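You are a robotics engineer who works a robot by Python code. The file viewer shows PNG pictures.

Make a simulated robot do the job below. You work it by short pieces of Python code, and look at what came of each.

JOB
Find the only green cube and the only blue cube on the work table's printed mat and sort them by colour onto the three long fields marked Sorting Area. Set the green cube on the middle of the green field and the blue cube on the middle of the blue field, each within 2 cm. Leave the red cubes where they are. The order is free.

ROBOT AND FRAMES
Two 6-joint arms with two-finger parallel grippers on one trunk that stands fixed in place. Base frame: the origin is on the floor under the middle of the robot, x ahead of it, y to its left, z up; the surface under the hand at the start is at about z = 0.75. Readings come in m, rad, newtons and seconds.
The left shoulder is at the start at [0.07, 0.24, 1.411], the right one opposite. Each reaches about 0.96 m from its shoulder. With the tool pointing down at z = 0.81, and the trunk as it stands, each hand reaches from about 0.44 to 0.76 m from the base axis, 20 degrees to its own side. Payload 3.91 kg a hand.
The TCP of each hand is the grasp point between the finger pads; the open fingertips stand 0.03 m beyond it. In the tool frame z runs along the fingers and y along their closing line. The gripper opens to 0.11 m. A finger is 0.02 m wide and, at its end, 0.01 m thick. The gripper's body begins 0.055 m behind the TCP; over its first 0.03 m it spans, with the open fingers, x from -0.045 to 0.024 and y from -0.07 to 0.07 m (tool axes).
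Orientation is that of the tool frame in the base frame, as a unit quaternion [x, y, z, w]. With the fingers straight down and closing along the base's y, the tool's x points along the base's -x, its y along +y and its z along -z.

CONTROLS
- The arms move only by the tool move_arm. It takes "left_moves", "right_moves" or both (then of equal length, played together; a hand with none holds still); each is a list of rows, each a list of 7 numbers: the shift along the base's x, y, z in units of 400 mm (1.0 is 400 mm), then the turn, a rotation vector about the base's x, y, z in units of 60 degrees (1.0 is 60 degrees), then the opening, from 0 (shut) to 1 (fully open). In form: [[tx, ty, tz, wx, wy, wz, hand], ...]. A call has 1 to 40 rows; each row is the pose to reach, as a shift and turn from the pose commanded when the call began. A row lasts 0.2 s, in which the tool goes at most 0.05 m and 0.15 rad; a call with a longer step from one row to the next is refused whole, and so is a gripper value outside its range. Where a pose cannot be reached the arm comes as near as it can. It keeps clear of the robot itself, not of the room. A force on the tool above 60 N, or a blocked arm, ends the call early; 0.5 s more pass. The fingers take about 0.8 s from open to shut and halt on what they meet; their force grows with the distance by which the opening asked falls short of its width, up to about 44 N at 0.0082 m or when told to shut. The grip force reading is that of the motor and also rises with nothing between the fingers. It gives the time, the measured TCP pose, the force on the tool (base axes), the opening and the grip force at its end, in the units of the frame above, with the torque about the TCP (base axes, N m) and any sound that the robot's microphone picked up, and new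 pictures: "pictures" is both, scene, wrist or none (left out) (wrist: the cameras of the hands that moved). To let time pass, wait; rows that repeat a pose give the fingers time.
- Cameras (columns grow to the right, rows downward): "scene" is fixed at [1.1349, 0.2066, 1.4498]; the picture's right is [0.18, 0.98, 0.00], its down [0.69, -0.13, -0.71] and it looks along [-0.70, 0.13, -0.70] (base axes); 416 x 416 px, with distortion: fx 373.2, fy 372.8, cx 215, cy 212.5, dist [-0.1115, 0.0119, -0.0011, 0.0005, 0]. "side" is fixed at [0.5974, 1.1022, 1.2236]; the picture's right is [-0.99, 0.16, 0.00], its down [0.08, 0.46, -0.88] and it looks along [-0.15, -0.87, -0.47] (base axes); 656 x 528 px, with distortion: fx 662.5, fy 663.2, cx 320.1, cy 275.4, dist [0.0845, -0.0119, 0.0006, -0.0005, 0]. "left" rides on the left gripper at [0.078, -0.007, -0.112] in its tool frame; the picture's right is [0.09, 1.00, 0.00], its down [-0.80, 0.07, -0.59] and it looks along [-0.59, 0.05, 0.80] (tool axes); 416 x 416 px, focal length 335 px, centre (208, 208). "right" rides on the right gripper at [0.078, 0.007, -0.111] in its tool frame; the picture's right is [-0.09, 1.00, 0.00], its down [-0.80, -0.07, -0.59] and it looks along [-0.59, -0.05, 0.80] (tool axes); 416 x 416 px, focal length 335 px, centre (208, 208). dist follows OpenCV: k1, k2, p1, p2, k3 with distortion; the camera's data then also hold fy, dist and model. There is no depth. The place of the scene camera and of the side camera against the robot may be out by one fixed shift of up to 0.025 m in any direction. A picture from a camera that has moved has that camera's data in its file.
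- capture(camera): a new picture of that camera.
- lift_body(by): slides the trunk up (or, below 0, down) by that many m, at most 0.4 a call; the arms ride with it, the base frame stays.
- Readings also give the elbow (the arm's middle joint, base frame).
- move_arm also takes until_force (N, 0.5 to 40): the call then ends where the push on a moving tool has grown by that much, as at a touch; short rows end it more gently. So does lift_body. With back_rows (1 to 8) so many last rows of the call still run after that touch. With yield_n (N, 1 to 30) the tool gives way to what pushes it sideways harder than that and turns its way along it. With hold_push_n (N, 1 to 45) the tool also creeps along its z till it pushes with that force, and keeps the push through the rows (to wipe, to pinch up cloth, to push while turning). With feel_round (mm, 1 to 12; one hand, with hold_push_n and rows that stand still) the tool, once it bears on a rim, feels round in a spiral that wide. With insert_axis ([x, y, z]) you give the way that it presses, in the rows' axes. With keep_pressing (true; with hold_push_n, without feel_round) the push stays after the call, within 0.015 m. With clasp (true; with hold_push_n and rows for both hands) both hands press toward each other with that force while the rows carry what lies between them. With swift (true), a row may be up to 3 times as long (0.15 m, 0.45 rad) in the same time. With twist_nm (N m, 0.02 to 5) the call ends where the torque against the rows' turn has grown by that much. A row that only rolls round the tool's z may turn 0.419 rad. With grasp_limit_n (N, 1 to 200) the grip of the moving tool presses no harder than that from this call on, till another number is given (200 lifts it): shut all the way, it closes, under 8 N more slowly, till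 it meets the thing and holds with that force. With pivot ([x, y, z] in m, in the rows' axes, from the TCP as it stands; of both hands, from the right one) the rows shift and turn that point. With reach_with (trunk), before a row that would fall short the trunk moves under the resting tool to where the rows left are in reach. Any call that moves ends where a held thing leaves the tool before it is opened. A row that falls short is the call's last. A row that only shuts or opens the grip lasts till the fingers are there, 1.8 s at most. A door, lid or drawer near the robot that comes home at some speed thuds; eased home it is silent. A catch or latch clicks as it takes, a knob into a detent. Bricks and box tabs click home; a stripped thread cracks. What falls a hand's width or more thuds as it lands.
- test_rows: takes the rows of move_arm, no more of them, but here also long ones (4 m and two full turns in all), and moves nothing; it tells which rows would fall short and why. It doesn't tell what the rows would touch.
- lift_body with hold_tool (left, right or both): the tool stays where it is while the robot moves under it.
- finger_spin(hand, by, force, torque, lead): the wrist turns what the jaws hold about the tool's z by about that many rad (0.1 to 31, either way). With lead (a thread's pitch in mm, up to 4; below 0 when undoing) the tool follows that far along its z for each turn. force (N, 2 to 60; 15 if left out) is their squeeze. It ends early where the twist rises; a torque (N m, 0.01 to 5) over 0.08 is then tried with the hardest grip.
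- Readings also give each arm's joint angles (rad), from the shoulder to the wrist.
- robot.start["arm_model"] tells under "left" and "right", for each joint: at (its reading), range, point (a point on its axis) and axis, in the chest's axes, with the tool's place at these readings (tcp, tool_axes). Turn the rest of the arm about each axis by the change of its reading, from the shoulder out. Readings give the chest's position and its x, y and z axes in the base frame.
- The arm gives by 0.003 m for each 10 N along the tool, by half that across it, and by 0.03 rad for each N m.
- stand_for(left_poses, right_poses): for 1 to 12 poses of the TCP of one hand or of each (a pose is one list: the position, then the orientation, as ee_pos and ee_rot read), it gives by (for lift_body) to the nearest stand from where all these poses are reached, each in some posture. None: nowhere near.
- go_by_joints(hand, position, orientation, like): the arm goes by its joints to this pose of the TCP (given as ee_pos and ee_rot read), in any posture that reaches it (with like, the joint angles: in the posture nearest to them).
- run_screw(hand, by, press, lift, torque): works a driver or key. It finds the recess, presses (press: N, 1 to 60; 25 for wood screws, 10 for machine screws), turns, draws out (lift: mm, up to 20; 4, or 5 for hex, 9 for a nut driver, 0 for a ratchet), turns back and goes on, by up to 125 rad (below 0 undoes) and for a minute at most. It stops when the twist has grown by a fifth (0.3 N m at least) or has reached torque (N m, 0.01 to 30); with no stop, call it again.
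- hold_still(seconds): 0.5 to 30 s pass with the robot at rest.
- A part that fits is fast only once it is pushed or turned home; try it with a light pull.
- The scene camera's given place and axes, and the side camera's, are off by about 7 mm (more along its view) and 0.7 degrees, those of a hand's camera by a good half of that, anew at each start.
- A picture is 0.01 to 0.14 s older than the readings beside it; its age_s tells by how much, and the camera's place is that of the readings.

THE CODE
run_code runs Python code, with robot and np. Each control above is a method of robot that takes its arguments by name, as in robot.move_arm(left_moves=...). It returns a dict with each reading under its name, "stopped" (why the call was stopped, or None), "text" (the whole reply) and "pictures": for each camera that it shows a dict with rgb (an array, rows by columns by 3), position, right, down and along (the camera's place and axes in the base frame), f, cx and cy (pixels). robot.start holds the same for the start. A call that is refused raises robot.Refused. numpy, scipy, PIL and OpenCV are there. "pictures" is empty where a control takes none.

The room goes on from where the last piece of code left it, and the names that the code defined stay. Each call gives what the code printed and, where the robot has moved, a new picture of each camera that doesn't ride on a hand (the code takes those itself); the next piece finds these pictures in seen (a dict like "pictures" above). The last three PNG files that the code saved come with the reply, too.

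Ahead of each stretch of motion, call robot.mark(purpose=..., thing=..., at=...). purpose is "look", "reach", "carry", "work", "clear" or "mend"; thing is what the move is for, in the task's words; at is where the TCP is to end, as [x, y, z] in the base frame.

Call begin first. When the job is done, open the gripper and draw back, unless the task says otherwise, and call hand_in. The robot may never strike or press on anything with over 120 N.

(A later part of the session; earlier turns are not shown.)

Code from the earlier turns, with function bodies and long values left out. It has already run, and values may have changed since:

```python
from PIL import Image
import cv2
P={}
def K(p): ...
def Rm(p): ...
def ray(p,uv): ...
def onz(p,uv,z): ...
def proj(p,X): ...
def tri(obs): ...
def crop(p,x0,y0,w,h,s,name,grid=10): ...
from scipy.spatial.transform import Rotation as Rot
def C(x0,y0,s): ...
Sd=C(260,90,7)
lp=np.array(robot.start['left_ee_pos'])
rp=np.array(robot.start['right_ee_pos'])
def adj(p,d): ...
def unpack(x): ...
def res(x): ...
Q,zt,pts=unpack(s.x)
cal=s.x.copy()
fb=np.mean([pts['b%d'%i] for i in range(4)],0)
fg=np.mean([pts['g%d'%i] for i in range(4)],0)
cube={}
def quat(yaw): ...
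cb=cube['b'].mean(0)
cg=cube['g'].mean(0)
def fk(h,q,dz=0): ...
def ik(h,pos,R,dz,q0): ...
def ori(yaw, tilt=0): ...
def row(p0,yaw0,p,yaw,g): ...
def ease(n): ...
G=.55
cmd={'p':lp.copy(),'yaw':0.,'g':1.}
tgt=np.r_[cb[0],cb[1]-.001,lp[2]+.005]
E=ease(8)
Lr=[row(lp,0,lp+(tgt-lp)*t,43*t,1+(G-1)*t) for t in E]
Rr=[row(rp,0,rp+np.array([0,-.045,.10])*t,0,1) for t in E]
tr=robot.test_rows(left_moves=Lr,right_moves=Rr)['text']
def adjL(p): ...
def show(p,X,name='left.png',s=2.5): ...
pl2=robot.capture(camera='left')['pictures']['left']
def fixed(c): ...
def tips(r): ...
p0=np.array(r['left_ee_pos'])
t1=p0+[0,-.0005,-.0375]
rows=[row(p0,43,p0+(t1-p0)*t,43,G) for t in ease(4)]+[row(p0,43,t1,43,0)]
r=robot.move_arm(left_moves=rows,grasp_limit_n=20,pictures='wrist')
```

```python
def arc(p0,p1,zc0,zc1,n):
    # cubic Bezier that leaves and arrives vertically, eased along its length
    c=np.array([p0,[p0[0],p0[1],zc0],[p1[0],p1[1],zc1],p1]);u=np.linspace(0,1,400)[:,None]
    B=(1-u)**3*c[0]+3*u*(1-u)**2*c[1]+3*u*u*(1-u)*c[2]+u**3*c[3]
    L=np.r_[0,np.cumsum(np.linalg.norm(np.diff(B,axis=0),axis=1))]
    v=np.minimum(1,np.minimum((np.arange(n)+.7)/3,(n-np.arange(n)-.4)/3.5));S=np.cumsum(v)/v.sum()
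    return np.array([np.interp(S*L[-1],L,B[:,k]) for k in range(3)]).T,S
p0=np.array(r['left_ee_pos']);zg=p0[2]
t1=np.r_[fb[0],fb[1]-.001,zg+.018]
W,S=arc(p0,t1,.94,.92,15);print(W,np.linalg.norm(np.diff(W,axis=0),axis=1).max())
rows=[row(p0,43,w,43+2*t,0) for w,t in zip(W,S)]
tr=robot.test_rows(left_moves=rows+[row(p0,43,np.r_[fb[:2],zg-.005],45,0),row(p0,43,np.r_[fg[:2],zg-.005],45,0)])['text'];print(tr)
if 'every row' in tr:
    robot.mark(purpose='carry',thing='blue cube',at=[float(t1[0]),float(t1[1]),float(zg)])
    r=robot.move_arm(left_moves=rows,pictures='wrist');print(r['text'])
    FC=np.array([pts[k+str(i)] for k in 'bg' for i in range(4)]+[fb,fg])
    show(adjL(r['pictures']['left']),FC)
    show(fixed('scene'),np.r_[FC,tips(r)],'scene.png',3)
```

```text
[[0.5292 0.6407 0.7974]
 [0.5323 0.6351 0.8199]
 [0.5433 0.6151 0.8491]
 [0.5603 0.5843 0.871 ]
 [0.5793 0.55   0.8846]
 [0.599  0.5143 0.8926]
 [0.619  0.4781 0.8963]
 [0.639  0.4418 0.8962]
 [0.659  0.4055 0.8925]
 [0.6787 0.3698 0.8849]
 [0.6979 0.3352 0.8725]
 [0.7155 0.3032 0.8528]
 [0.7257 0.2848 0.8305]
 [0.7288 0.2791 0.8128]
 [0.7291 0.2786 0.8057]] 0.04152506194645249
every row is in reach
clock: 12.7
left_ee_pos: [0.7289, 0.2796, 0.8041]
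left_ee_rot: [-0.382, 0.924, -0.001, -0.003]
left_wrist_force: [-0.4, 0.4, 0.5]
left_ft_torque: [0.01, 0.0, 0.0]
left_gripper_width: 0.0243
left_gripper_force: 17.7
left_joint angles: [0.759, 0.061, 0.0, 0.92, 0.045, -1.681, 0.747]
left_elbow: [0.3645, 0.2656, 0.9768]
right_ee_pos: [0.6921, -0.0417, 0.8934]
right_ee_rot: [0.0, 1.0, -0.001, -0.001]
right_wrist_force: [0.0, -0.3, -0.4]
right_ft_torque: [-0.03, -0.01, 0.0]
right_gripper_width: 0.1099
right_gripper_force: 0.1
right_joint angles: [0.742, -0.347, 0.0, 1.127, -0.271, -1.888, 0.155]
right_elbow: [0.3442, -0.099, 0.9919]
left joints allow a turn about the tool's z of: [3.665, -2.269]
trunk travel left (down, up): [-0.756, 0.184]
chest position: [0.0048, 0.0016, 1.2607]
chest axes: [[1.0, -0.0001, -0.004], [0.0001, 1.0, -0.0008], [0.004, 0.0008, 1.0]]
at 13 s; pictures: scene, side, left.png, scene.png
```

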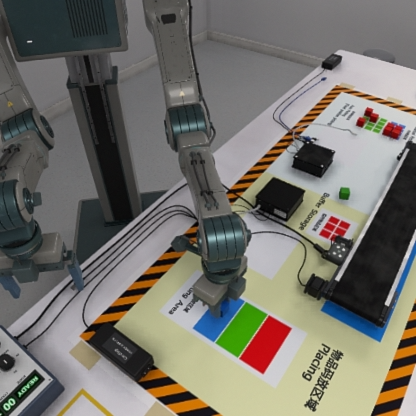

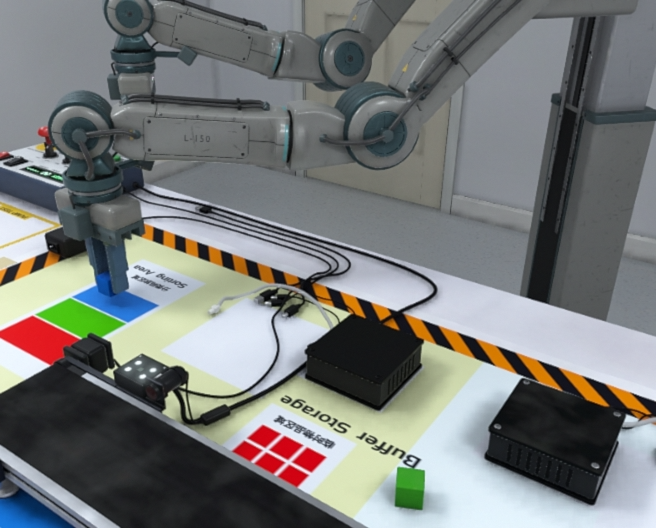

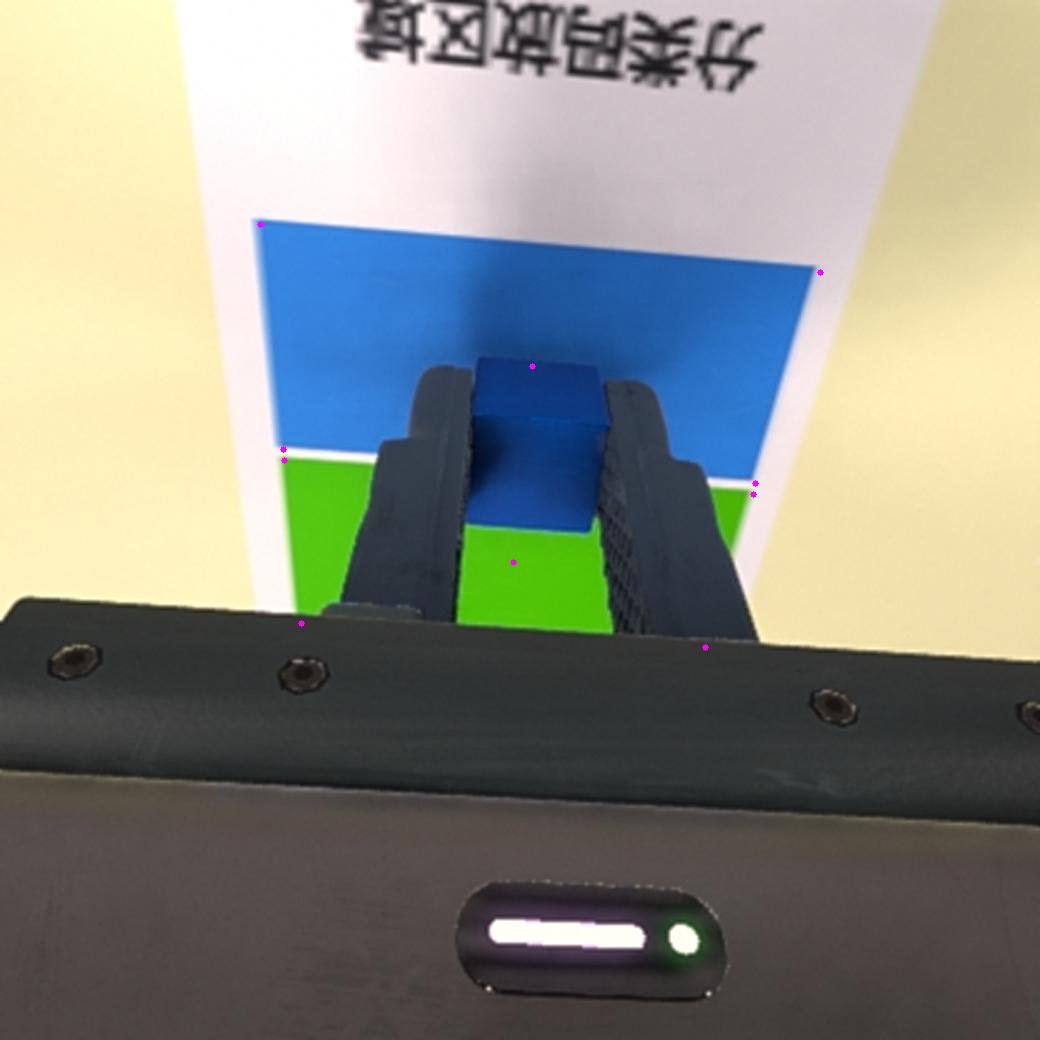

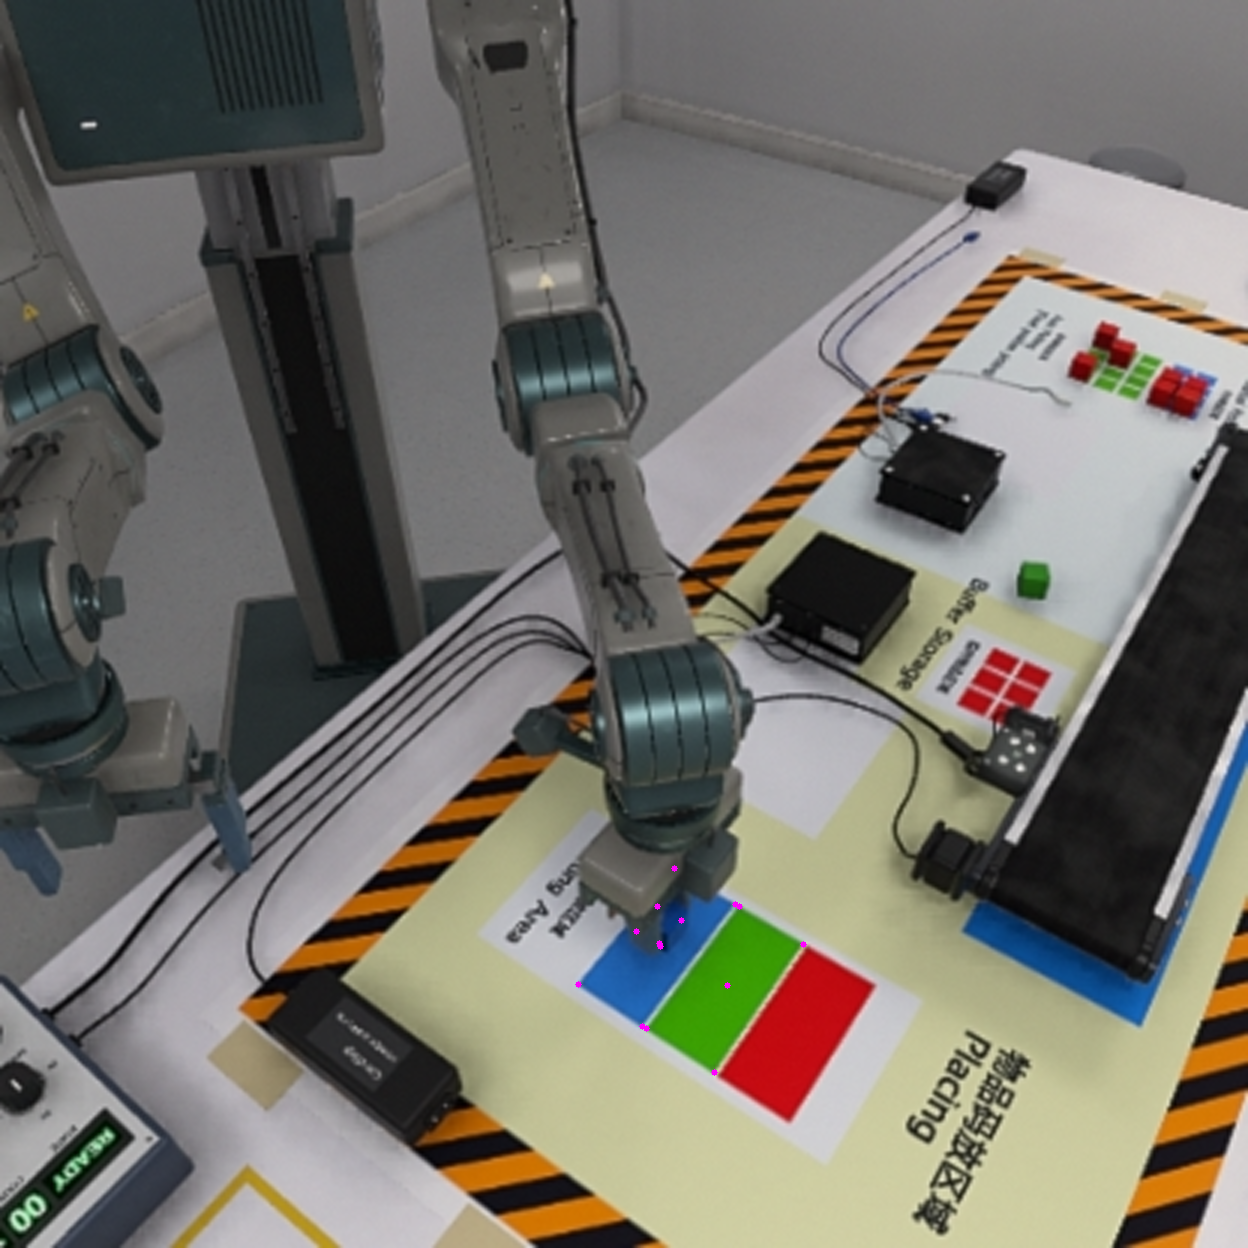

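```python
p0=np.array(r['left_ee_pos'])
rows=[row(p0,45,p0+[0,0,-d],45,0) for d in(.005,.01,.014,.017,.019,.021)]
robot.mark(purpose='carry',thing='blue cube',at=[float(p0[0]),float(p0[1]),float(zg)])
r=robot.move_arm(left_moves=rows,until_force=3,pictures='wrist');print(r['text'])
show(adjL(r['pictures']['left']),FC)
```

```text
clock: 14.7
left_ee_pos: [0.7272, 0.2807, 0.7872]
left_ee_rot: [-0.382, 0.924, -0.001, -0.002]
left_wrist_force: [0.0, 0.2, 0.1]
left_ft_torque: [0.03, 0.02, -0.03]
left_gripper_width: 0.0243
left_gripper_force: 17.4
left_joint angles: [0.754, 0.061, 0.0, 0.881, 0.047, -1.637, 0.745]
left_elbow: [0.3647, 0.2681, 0.9747]
right_ee_pos: [0.6922, -0.0418, 0.8936]
right_ee_rot: [0.0, 1.0, -0.001, -0.001]
right_wrist_force: [0.3, 0.5, -0.2]
right_ft_torque: [-0.02, 0.01, 0.0]
right_gripper_width: 0.1099
right_gripper_force: 0.1
right_joint angles: [0.744, -0.347, 0.0, 1.127, -0.271, -1.888, 0.155]
right_elbow: [0.3442, -0.099, 0.9919]
left joints allow a turn about the tool's z of: [3.665, -2.269]
trunk travel left (down, up): [-0.756, 0.184]
chest position: [0.0047, 0.0017, 1.2606]
chest axes: [[1.0, 0.0, -0.0039], [0.0, 1.0, -0.0008], [0.0039, 0.0008, 1.0]]
stopped in row 6 (left hand): the force on the tool changed by as much as was asked; the commanded pose now lies on the row's line, as far along as the tool got
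at 15 s; pictures: scene, side, left.png
```

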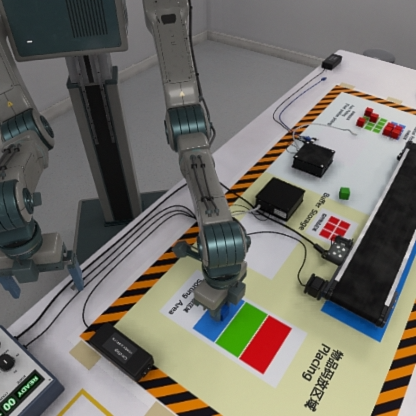

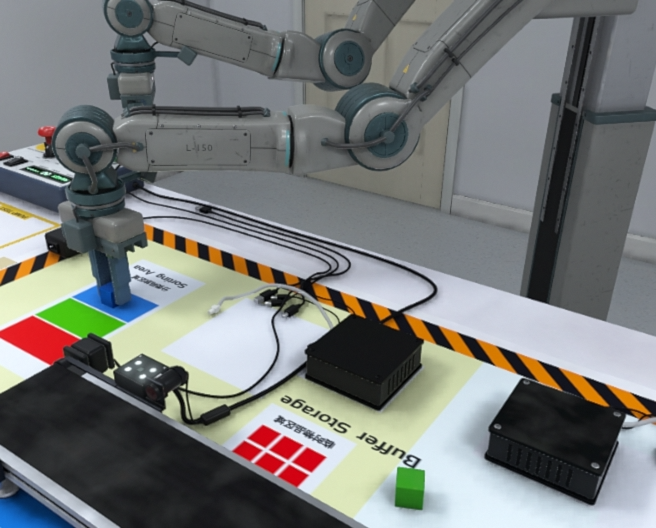

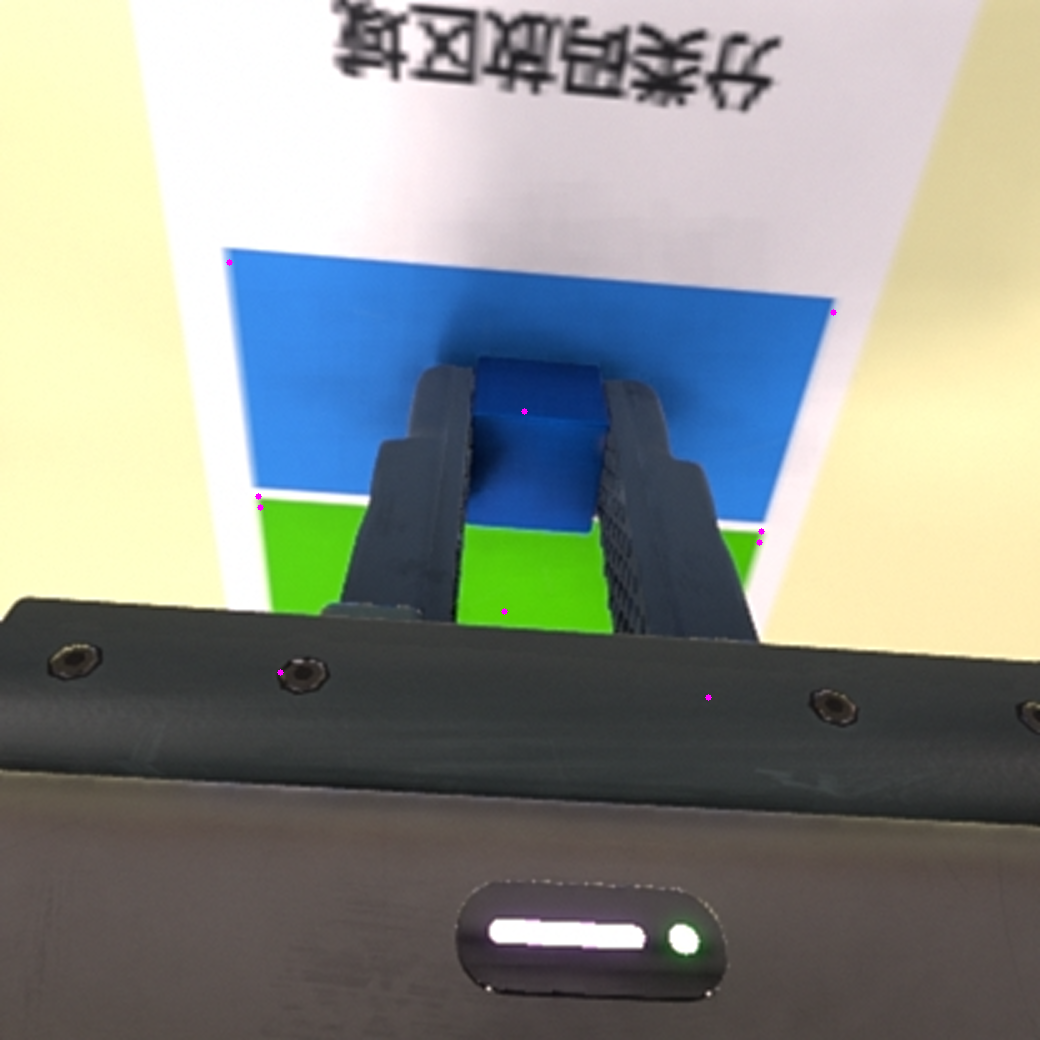

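```python
bx=[onz(Q['side'],uv,zt) for uv in((594,504),(485,457))]+[onz(Q['scene'],Sd(510,497),zt)]
print('box 2 foot',bx)
p0=np.array(r['left_ee_pos']);t1=np.r_[cg[0]-.0005,cg[1]-.002,.823]
W,S=arc(p0,t1,.95,.93,17);print(W,np.linalg.norm(np.diff(W,axis=0),axis=1).max())
ys=np.clip((S-.1)/.8,0,1);ys=ys*ys*(3-2*ys)
rows=[row(p0,45,w,45+26*t,G) for w,t in zip(W,ys)]
tr=robot.test_rows(left_moves=rows+[row(p0,45,np.r_[cg[:2],zg],71,G)])['text'];print(tr)
if 'every row' in tr:
    robot.mark(purpose='clear',thing='blue cube',at=p0.tolist())
    r=robot.move_arm(left_moves=[row(p0,45,p0,45,G)]);print(r['left_gripper_width'],r['stopped'])
    if r['left_gripper_width']>.05:
        robot.mark(purpose='reach',thing='green cube',at=[float(t1[0]),float(t1[1]),float(zg)])
        r=robot.move_arm(left_moves=rows,pictures='wrist');print(r['text'])
        show(adjL(r['pictures']['left']),cube['g'])
        show(fixed('side'),np.r_[FC,tips(r)],'side.png',2)
```

```text
box 2 foot [array([0.2701, 0.7159, 0.7514]), array([0.343 , 0.647 , 0.7514]), array([0.2686, 0.7204, 0.7514])]
[[0.7268 0.2812 0.7968]
 [0.7229 0.2865 0.8192]
 [0.7093 0.3049 0.8482]
 [0.6887 0.3327 0.8705]
 [0.6659 0.3637 0.8855]
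 [0.642  0.3959 0.8956]
 [0.6178 0.4287 0.902 ]
 [0.5933 0.4618 0.9054]
 [0.5687 0.4951 0.9063]
 [0.5442 0.5283 0.9048]
 [0.5197 0.5613 0.9007]
 [0.4955 0.5941 0.8937]
 [0.4718 0.6261 0.8829]
 [0.4494 0.6565 0.8663]
 [0.4354 0.6754 0.8468]
 [0.4305 0.6821 0.83  ]
 [0.43   0.6827 0.823 ]] 0.041324006977608845
every row is in reach
0.0601 None
clock: 19.6
left_ee_pos: [0.4305, 0.681, 0.8196]
left_ee_rot: [-0.58, 0.815, -0.001, 0.0]
left_wrist_force: [-0.5, 0.6, 0.3]
left_ft_torque: [-0.01, -0.01, -0.01]
left_gripper_width: 0.0601
left_gripper_force: 0.1
left_joint angles: [-0.051, 1.091, 0.0, 1.389, 1.107, -1.435, 1.075]
left_elbow: [0.0799, 0.6032, 1.0694]
right_ee_pos: [0.6922, -0.0414, 0.8936]
right_ee_rot: [0.0, 1.0, -0.002, -0.001]
right_wrist_force: [1.3, -0.1, 0.0]
right_ft_torque: [0.0, 0.01, 0.0]
right_gripper_width: 0.1099
right_gripper_force: 0.1
right_joint angles: [0.745, -0.344, 0.0, 1.124, -0.265, -1.887, 0.155]
right_elbow: [0.3427, -0.1017, 0.9935]
left joints allow a turn about the tool's z of: [4.014, -1.92]
trunk travel left (down, up): [-0.756, 0.184]
chest position: [0.0037, 0.0018, 1.2609]
chest axes: [[1.0, 0.0001, -0.0028], [-0.0001, 1.0, -0.0023], [0.0028, 0.0023, 1.0]]
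at 20 s; pictures: scene, side, left.png, side.png
```

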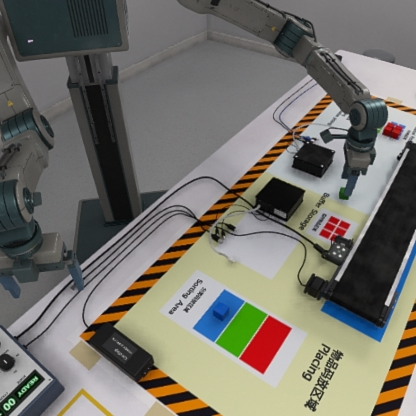

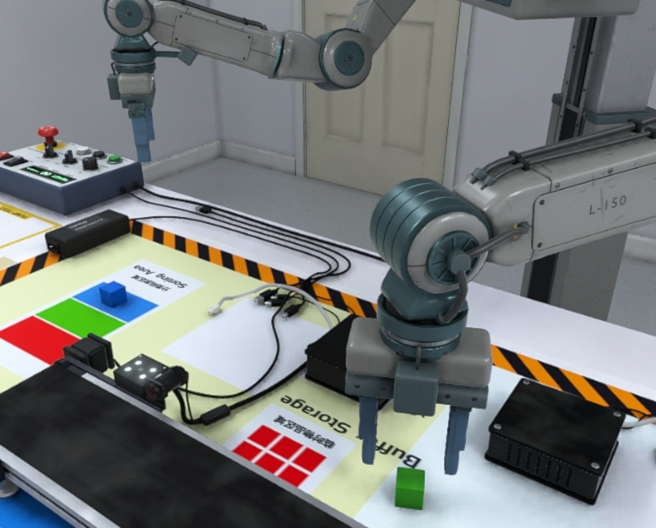

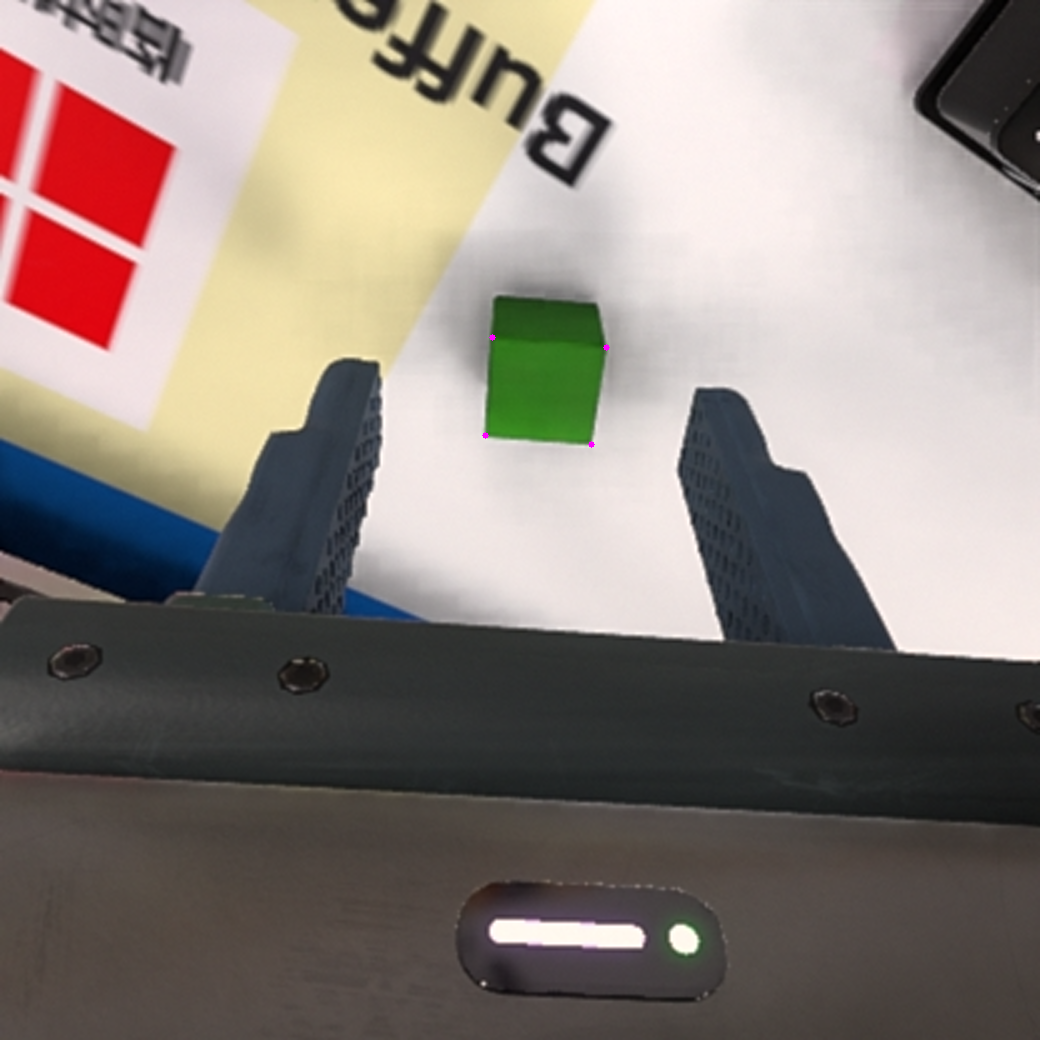

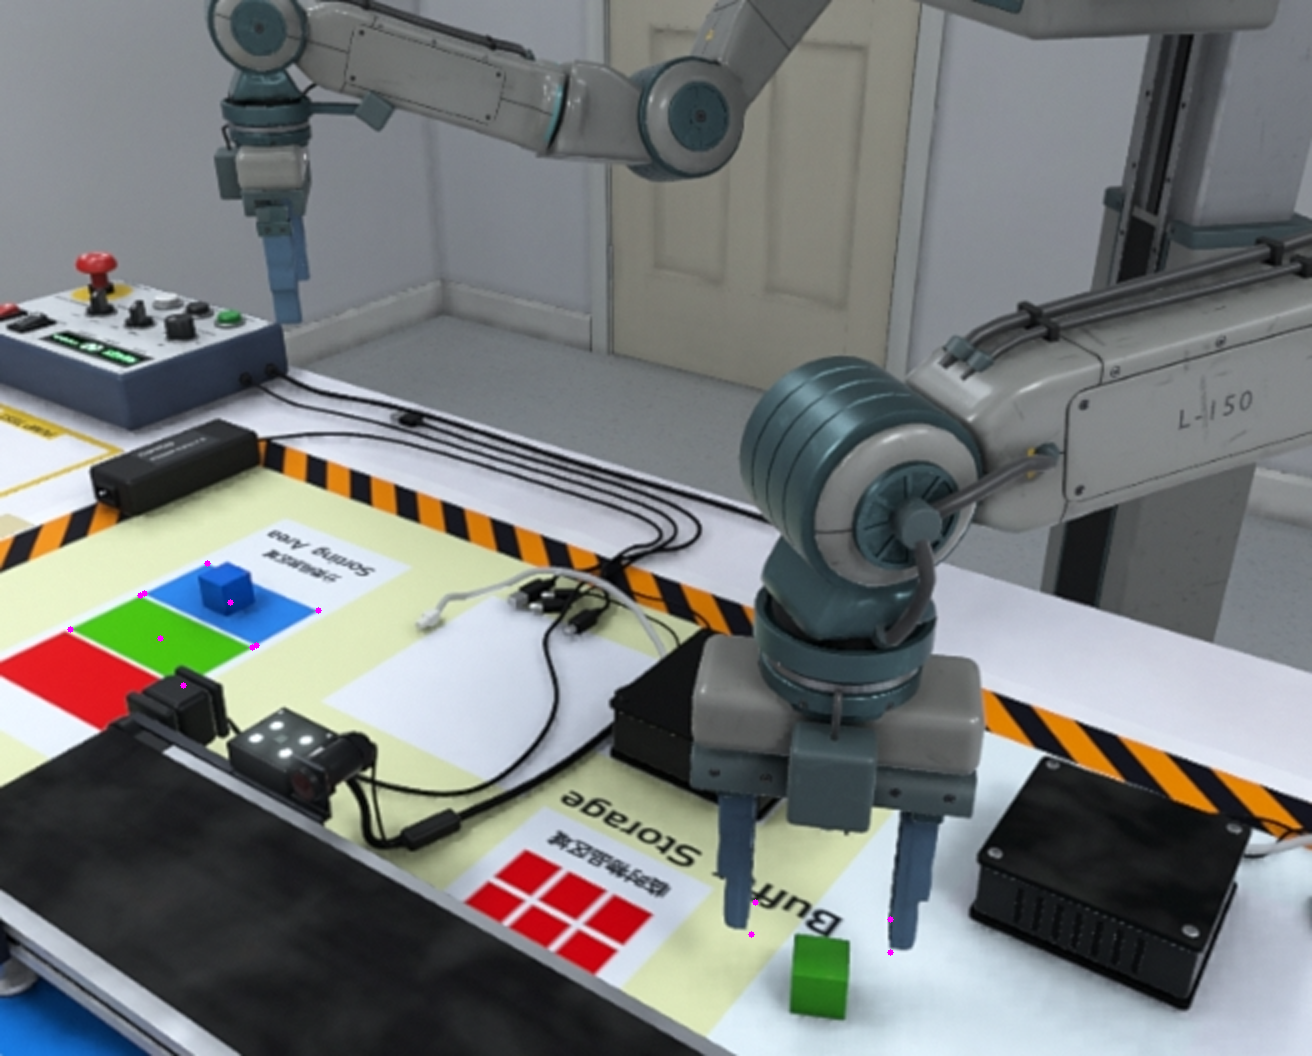

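```python
p0=np.array(r['left_ee_pos']);t1=np.r_[.4298,.6845,.787]
rows=[row(p0,71,p0+(t1-p0)*t,71,G) for t in ease(4)]+[row(p0,71,t1,71,0)]
robot.mark(purpose='reach',thing='green cube',at=t1.tolist())
r=robot.move_arm(left_moves=rows,grasp_limit_n=20,pictures='wrist');print(r['text'])
show(adjL(r['pictures']['left']),cube['g'])
p0=np.array(r['left_ee_pos']);zg=p0[2]
t1=np.r_[fg[0]-.0005,fg[1]-.003,zg+.018]
W,S=arc(p0,t1,.945,.93,17);print(W,np.linalg.norm(np.diff(W,axis=0),axis=1).max())
```

```text
clock: 23.2
left_ee_pos: [0.4309, 0.6849, 0.7904]
left_ee_rot: [-0.58, 0.815, 0.001, -0.001]
left_wrist_force: [0.1, -0.3, 1.3]
left_ft_torque: [0.02, 0.04, 0.02]
left_gripper_width: 0.024
left_gripper_force: 16.5
left_joint angles: [-0.019, 1.021, 0.0, 1.321, 1.037, -1.422, 1.023]
left_elbow: [0.0845, 0.5891, 1.0454]
right_ee_pos: [0.6921, -0.0414, 0.8936]
right_ee_rot: [0.0, 1.0, -0.002, -0.001]
right_wrist_force: [0.7, -0.3, -0.5]
right_ft_torque: [0.04, 0.01, 0.02]
right_gripper_width: 0.1099
right_gripper_force: 0.0
right_joint angles: [0.744, -0.344, 0.0, 1.124, -0.265, -1.887, 0.155]
right_elbow: [0.3427, -0.1017, 0.9935]
left joints allow a turn about the tool's z of: [4.014, -1.92]
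trunk travel left (down, up): [-0.756, 0.184]
chest position: [0.0037, 0.0018, 1.2609]
chest axes: [[1.0, 0.0, -0.0028], [0.0, 1.0, -0.0023], [0.0028, 0.0023, 1.0]]
[[0.4314 0.6844 0.8   ]
 [0.4363 0.679  0.8223]
 [0.4527 0.6611 0.8503]
 [0.4767 0.6348 0.8713]
 [0.5031 0.606  0.8852]
 [0.5304 0.5762 0.8943]
 [0.5581 0.5458 0.8999]
 [0.5861 0.5153 0.9026]
 [0.6141 0.4847 0.9027]
 [0.642  0.4542 0.9002]
 [0.6698 0.4238 0.895 ]
 [0.6972 0.3939 0.8867]
 [0.7239 0.3647 0.874 ]
 [0.7486 0.3377 0.8548]
 [0.7632 0.3218 0.833 ]
 [0.7678 0.3167 0.8155]
 [0.7682 0.3163 0.8084]] 0.041475212250316223
at 23 s; pictures: scene, side, left.png
```

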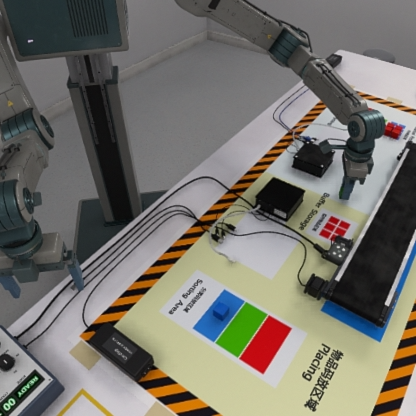

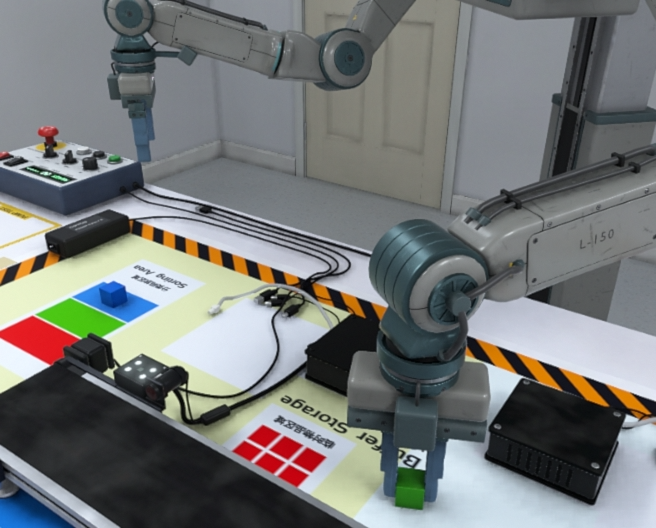

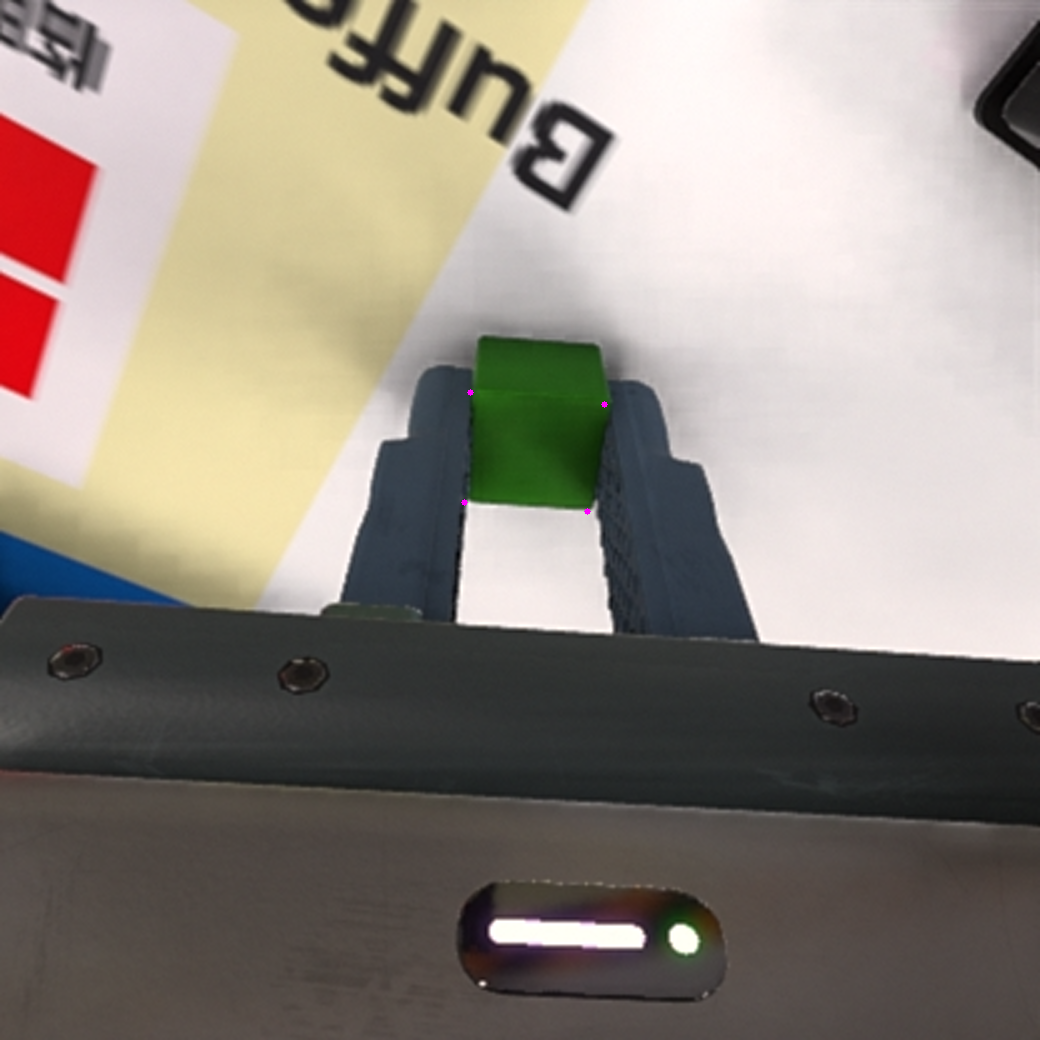

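```python
t1=np.r_[fg[0]+.001,fg[1]-.001,zg+.018]
W,S=arc(p0,t1,.945,.93,17)
ys=np.clip((S-.1)/.8,0,1);ys=ys*ys*(3-2*ys)
rows=[row(p0,71,w,71-26*t,0) for w,t in zip(W,ys)]
tr=robot.test_rows(left_moves=rows+[row(p0,71,np.r_[t1[:2],zg-.004],45,0)])['text'];print(tr)
if 'every row' in tr:
    robot.mark(purpose='carry',thing='green cube',at=[float(t1[0]),float(t1[1]),float(zg)])
    r=robot.move_arm(left_moves=rows,pictures='wrist');print(r['text'])
    show(adjL(r['pictures']['left']),FC)
```

```text
every row is in reach
clock: 25.4
left_ee_pos: [0.5339, 0.5733, 0.8919]
left_ee_rot: [-0.541, 0.841, 0.0, -0.001]
left_wrist_force: [0.3, -0.5, -0.8]
left_ft_torque: [0.02, 0.01, 0.01]
left_gripper_width: 0.0008
left_gripper_force: 0.1
left_joint angles: [0.335, 0.805, 0.0, 1.492, 0.782, -1.852, 1.084]
left_elbow: [0.1823, 0.5369, 0.9971]
right_ee_pos: [0.6922, -0.0418, 0.8934]
right_ee_rot: [0.0, 1.0, -0.002, -0.001]
right_wrist_force: [-1.1, 0.2, 0.3]
right_ft_torque: [-0.02, 0.01, -0.04]
right_gripper_width: 0.1099
right_gripper_force: 0.0
right_joint angles: [0.744, -0.346, 0.0, 1.126, -0.267, -1.887, 0.155]
right_elbow: [0.3427, -0.1017, 0.9935]
left joints allow a turn about the tool's z of: [4.014, -1.92]
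trunk travel left (down, up): [-0.756, 0.184]
chest position: [0.0031, 0.0029, 1.2596]
chest axes: [[1.0, -0.0002, -0.0033], [0.0002, 1.0, -0.0019], [0.0033, 0.0019, 1.0]]
stopped in row 7 (left hand): the held thing left the tool; the commanded pose is now the measured one
at 25 s; pictures: scene, side, left.png
```

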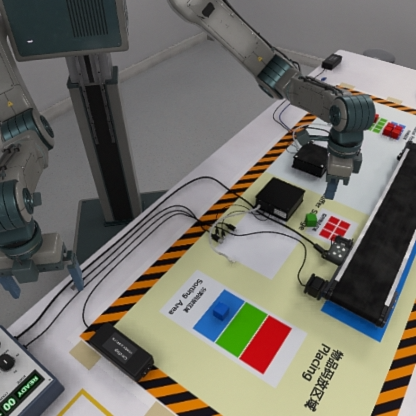

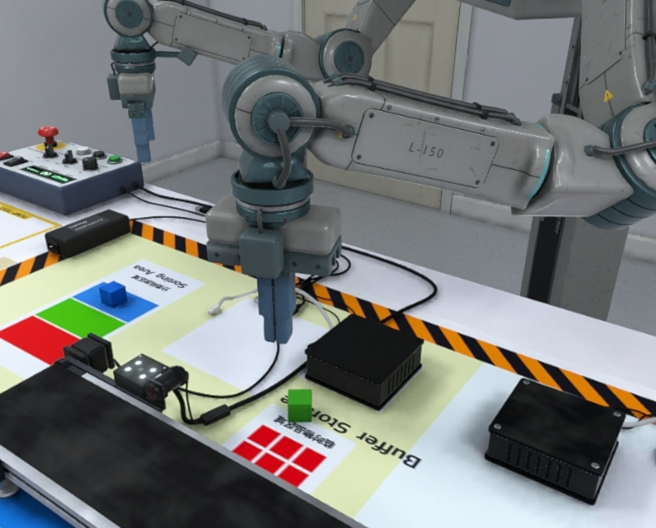

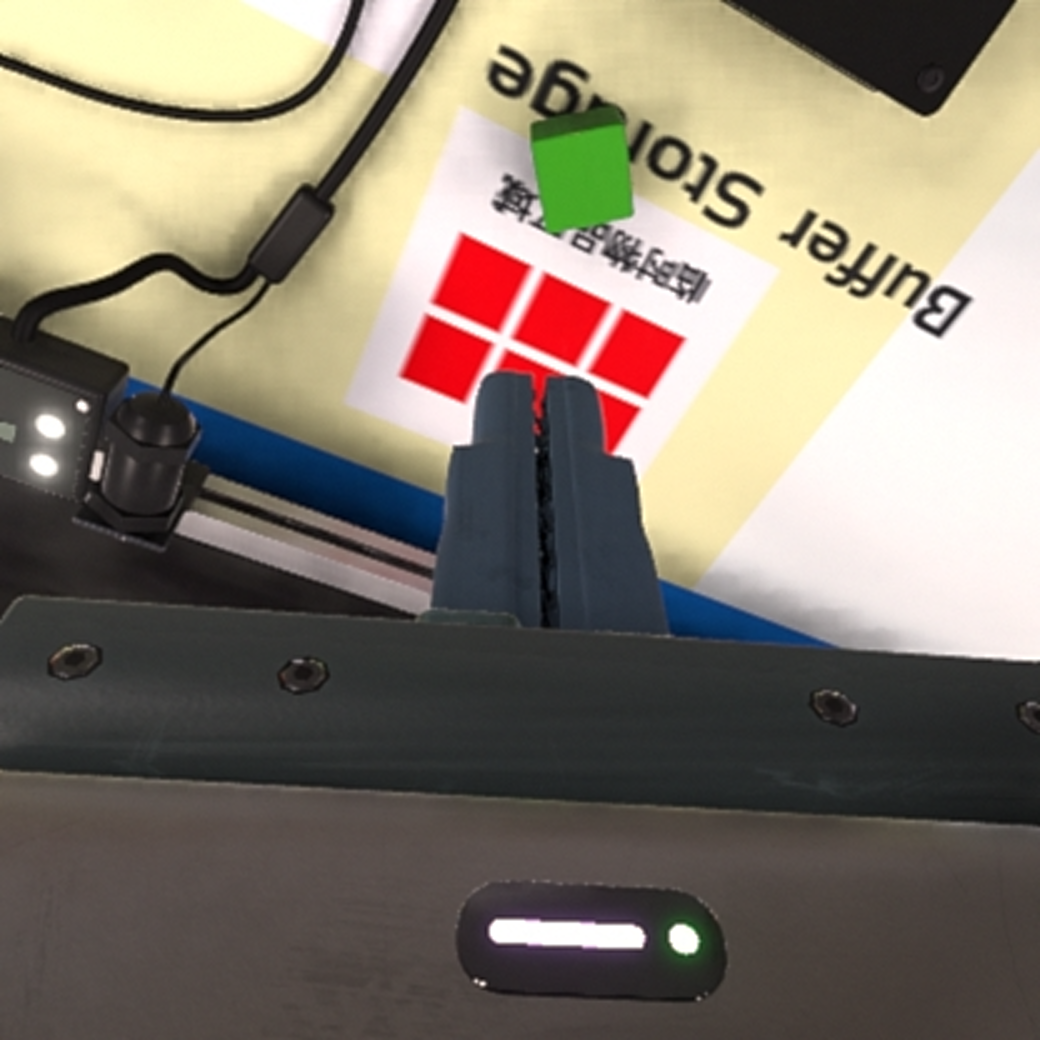

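```python
pl=adjL(robot.capture(camera='left')['pictures']['left']);ps=fixed('side');pc=fixed('scene')
crop(pl,190,20,90,90,10,'a.png',10)
crop(ps,270,370,70,70,12,'b.png',10)
crop(pc,250,170,120,100,8,'c.png',10)
```

```text
at 25 s; pictures: a.png, b.png, c.png
```

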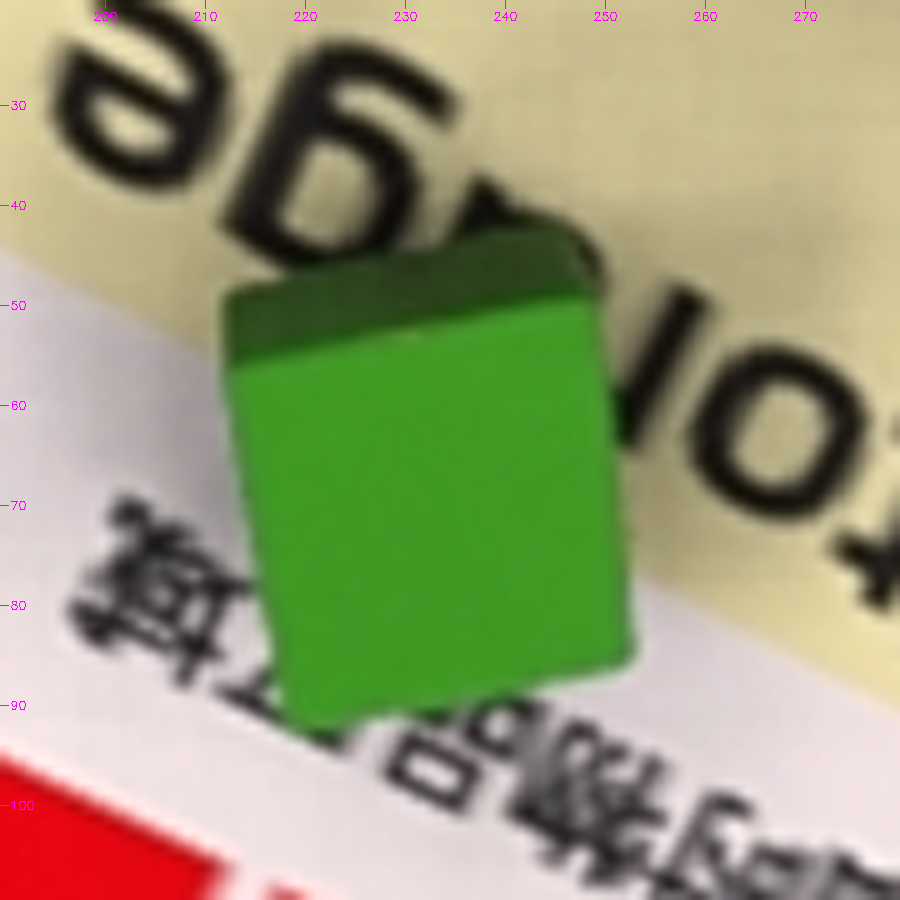

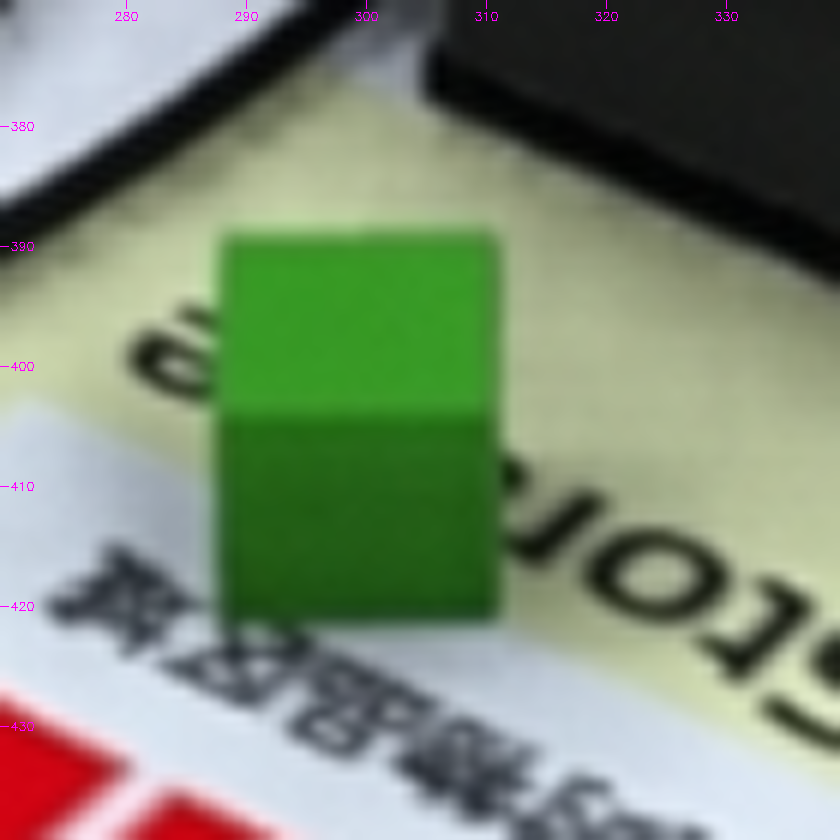

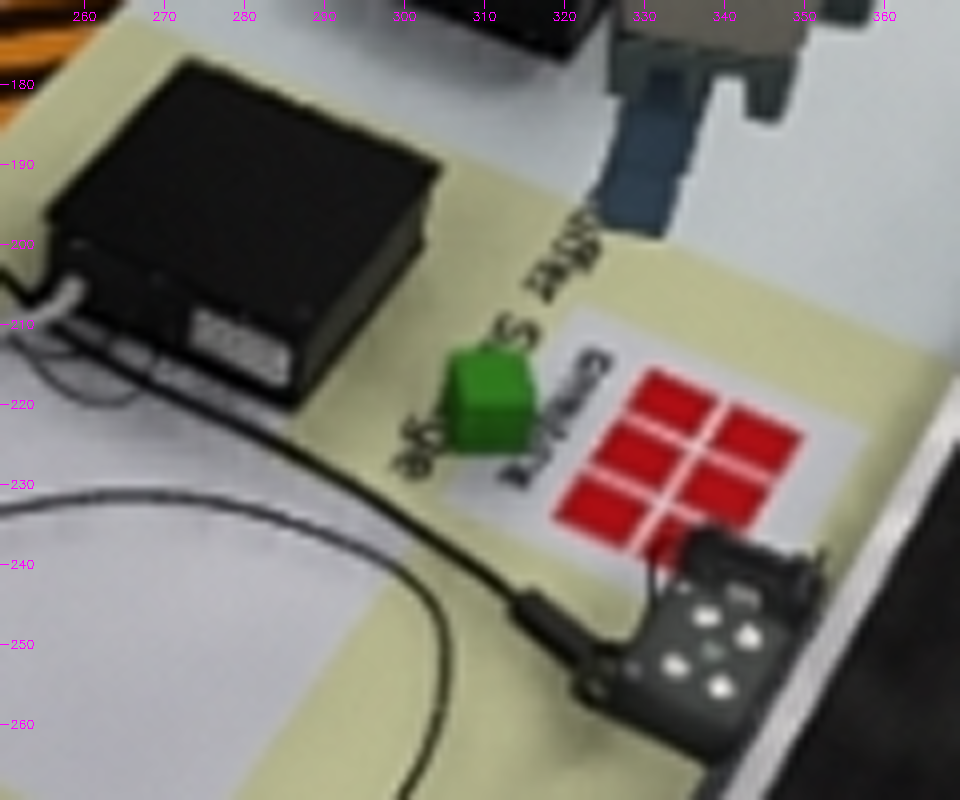

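```python
a=C(190,20,10);b=C(270,370,12)
l=[a(597,296),a(636,663),a(288,738),a(225,369)];sd=[b(500,230),b(500,412),b(217,414),b(220,235)]
T=[tri([(pl,u),(ps,v)]) for u,v in zip(l,sd)];print(T)
T=np.array([t[0] for t in T]);e=np.roll(T,-1,0)-T;cube['g2']=T;cg2=T.mean(0)
print(cg2,np.linalg.norm(e,axis=1),np.degrees(np.arctan2(e[:,1],e[:,0])))
yw=np.mean(np.degrees(np.arctan2(e[:,1],e[:,0]))%90);print(yw)
c=C(250,170,8)
ax=np.array([[np.cos(np.radians(yw)),np.sin(np.radians(yw))],[-np.sin(np.radians(yw)),np.cos(np.radians(yw))]])
for nm,uv,z in(('box',c(293,412),zt),('box',c(425,245),zt),('cable',c(400,515),zt+.004),('cable',c(520,600),zt+.004),('sensor',c(700,535),.825)):
    X=onz(pc,uv,z);print(nm,X,ax@(X-cg2)[:2])
yaw0=(Rot.from_quat(r['left_ee_rot'])*Rot.from_quat([0,1,0,0]).inv()).as_rotvec(degrees=True);print(yaw0)
```

```text
[(array([0.4985, 0.5449, 0.7745]), [array([ 0.5, -0.1]), array([-0.3,  0. ])]), (array([0.5021, 0.5685, 0.7738]), [array([ 0.4, -0.1]), array([-0.3,  0. ])]), (array([0.5262, 0.5652, 0.7742]), [array([ 0.4, -0.1]), array([-0.3, -0. ])]), (array([0.5228, 0.5411, 0.7743]), [array([ 0.1, -0. ]), array([-0.1, -0. ])])]
[0.5124 0.5549 0.7742] [0.0239 0.0244 0.0244 0.0246] [ 81.283   -7.6985 -98.1282 171.089 ]
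81.63631098191053
box [0.4943 0.4979 0.7514] [-0.0591  0.0096]
box [0.4258 0.5669 0.7514] [-0.0008  0.0874]
cable [0.5465 0.5158 0.7554] [-0.0337 -0.0394]
cable [0.5861 0.5408 0.7554] [-0.0033 -0.075 ]
sensor [0.6263 0.5654 0.825 ] [ 0.027  -0.1112]
[ 0.      0.1211 65.5049]
at 25 s; pictures: none, as the robot has not moved
```

```python
p0=np.array(r['left_ee_pos']);y0=yaw0[2];G=.5
t1=np.r_[cg2[:2],.82]
rows=[row(p0,y0,p0+(t1-p0)*t,y0+(yw-y0)*t,G) for t in ease(6)]
tr=robot.test_rows(left_moves=rows+[row(p0,y0,np.r_[cg2[:2],.783],yw,G)])['text'];print(tr)
if 'every row' in tr:
    robot.mark(purpose='mend',thing='green cube',at=[float(t1[0]),float(t1[1]),.784])
    r=robot.move_arm(left_moves=rows,pictures='wrist');print(r['text'])
    show(adjL(r['pictures']['left']),cube['g2'])
    tc=t1.copy()
```

```text
every row is in reach
clock: 27.1
left_ee_pos: [0.5116, 0.556, 0.8202]
left_ee_rot: [-0.654, 0.756, 0.003, -0.002]
left_wrist_force: [-0.1, 0.6, -1.0]
left_ft_torque: [0.0, 0.0, 0.06]
left_gripper_width: 0.0549
left_gripper_force: 0.1
left_joint angles: [0.215, 0.749, 0.0, 1.492, 0.735, -1.731, 1.372]
left_elbow: [0.1538, 0.5181, 0.9719]
right_ee_pos: [0.6921, -0.0414, 0.8935]
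right_ee_rot: [0.0, 1.0, -0.002, -0.001]
right_wrist_force: [0.3, 0.4, -0.2]
right_ft_torque: [0.0, -0.01, 0.01]
right_gripper_width: 0.1099
right_gripper_force: 0.0
right_joint angles: [0.744, -0.346, 0.0, 1.124, -0.267, -1.887, 0.155]
right_elbow: [0.3427, -0.1017, 0.9935]
left joints allow a turn about the tool's z of: [4.363, -1.571]
trunk travel left (down, up): [-0.756, 0.184]
chest position: [0.0029, 0.003, 1.2596]
chest axes: [[1.0, 0.0, -0.0031], [0.0, 1.0, -0.002], [0.0031, 0.002, 1.0]]
at 27 s; pictures: scene, side, left.png
```

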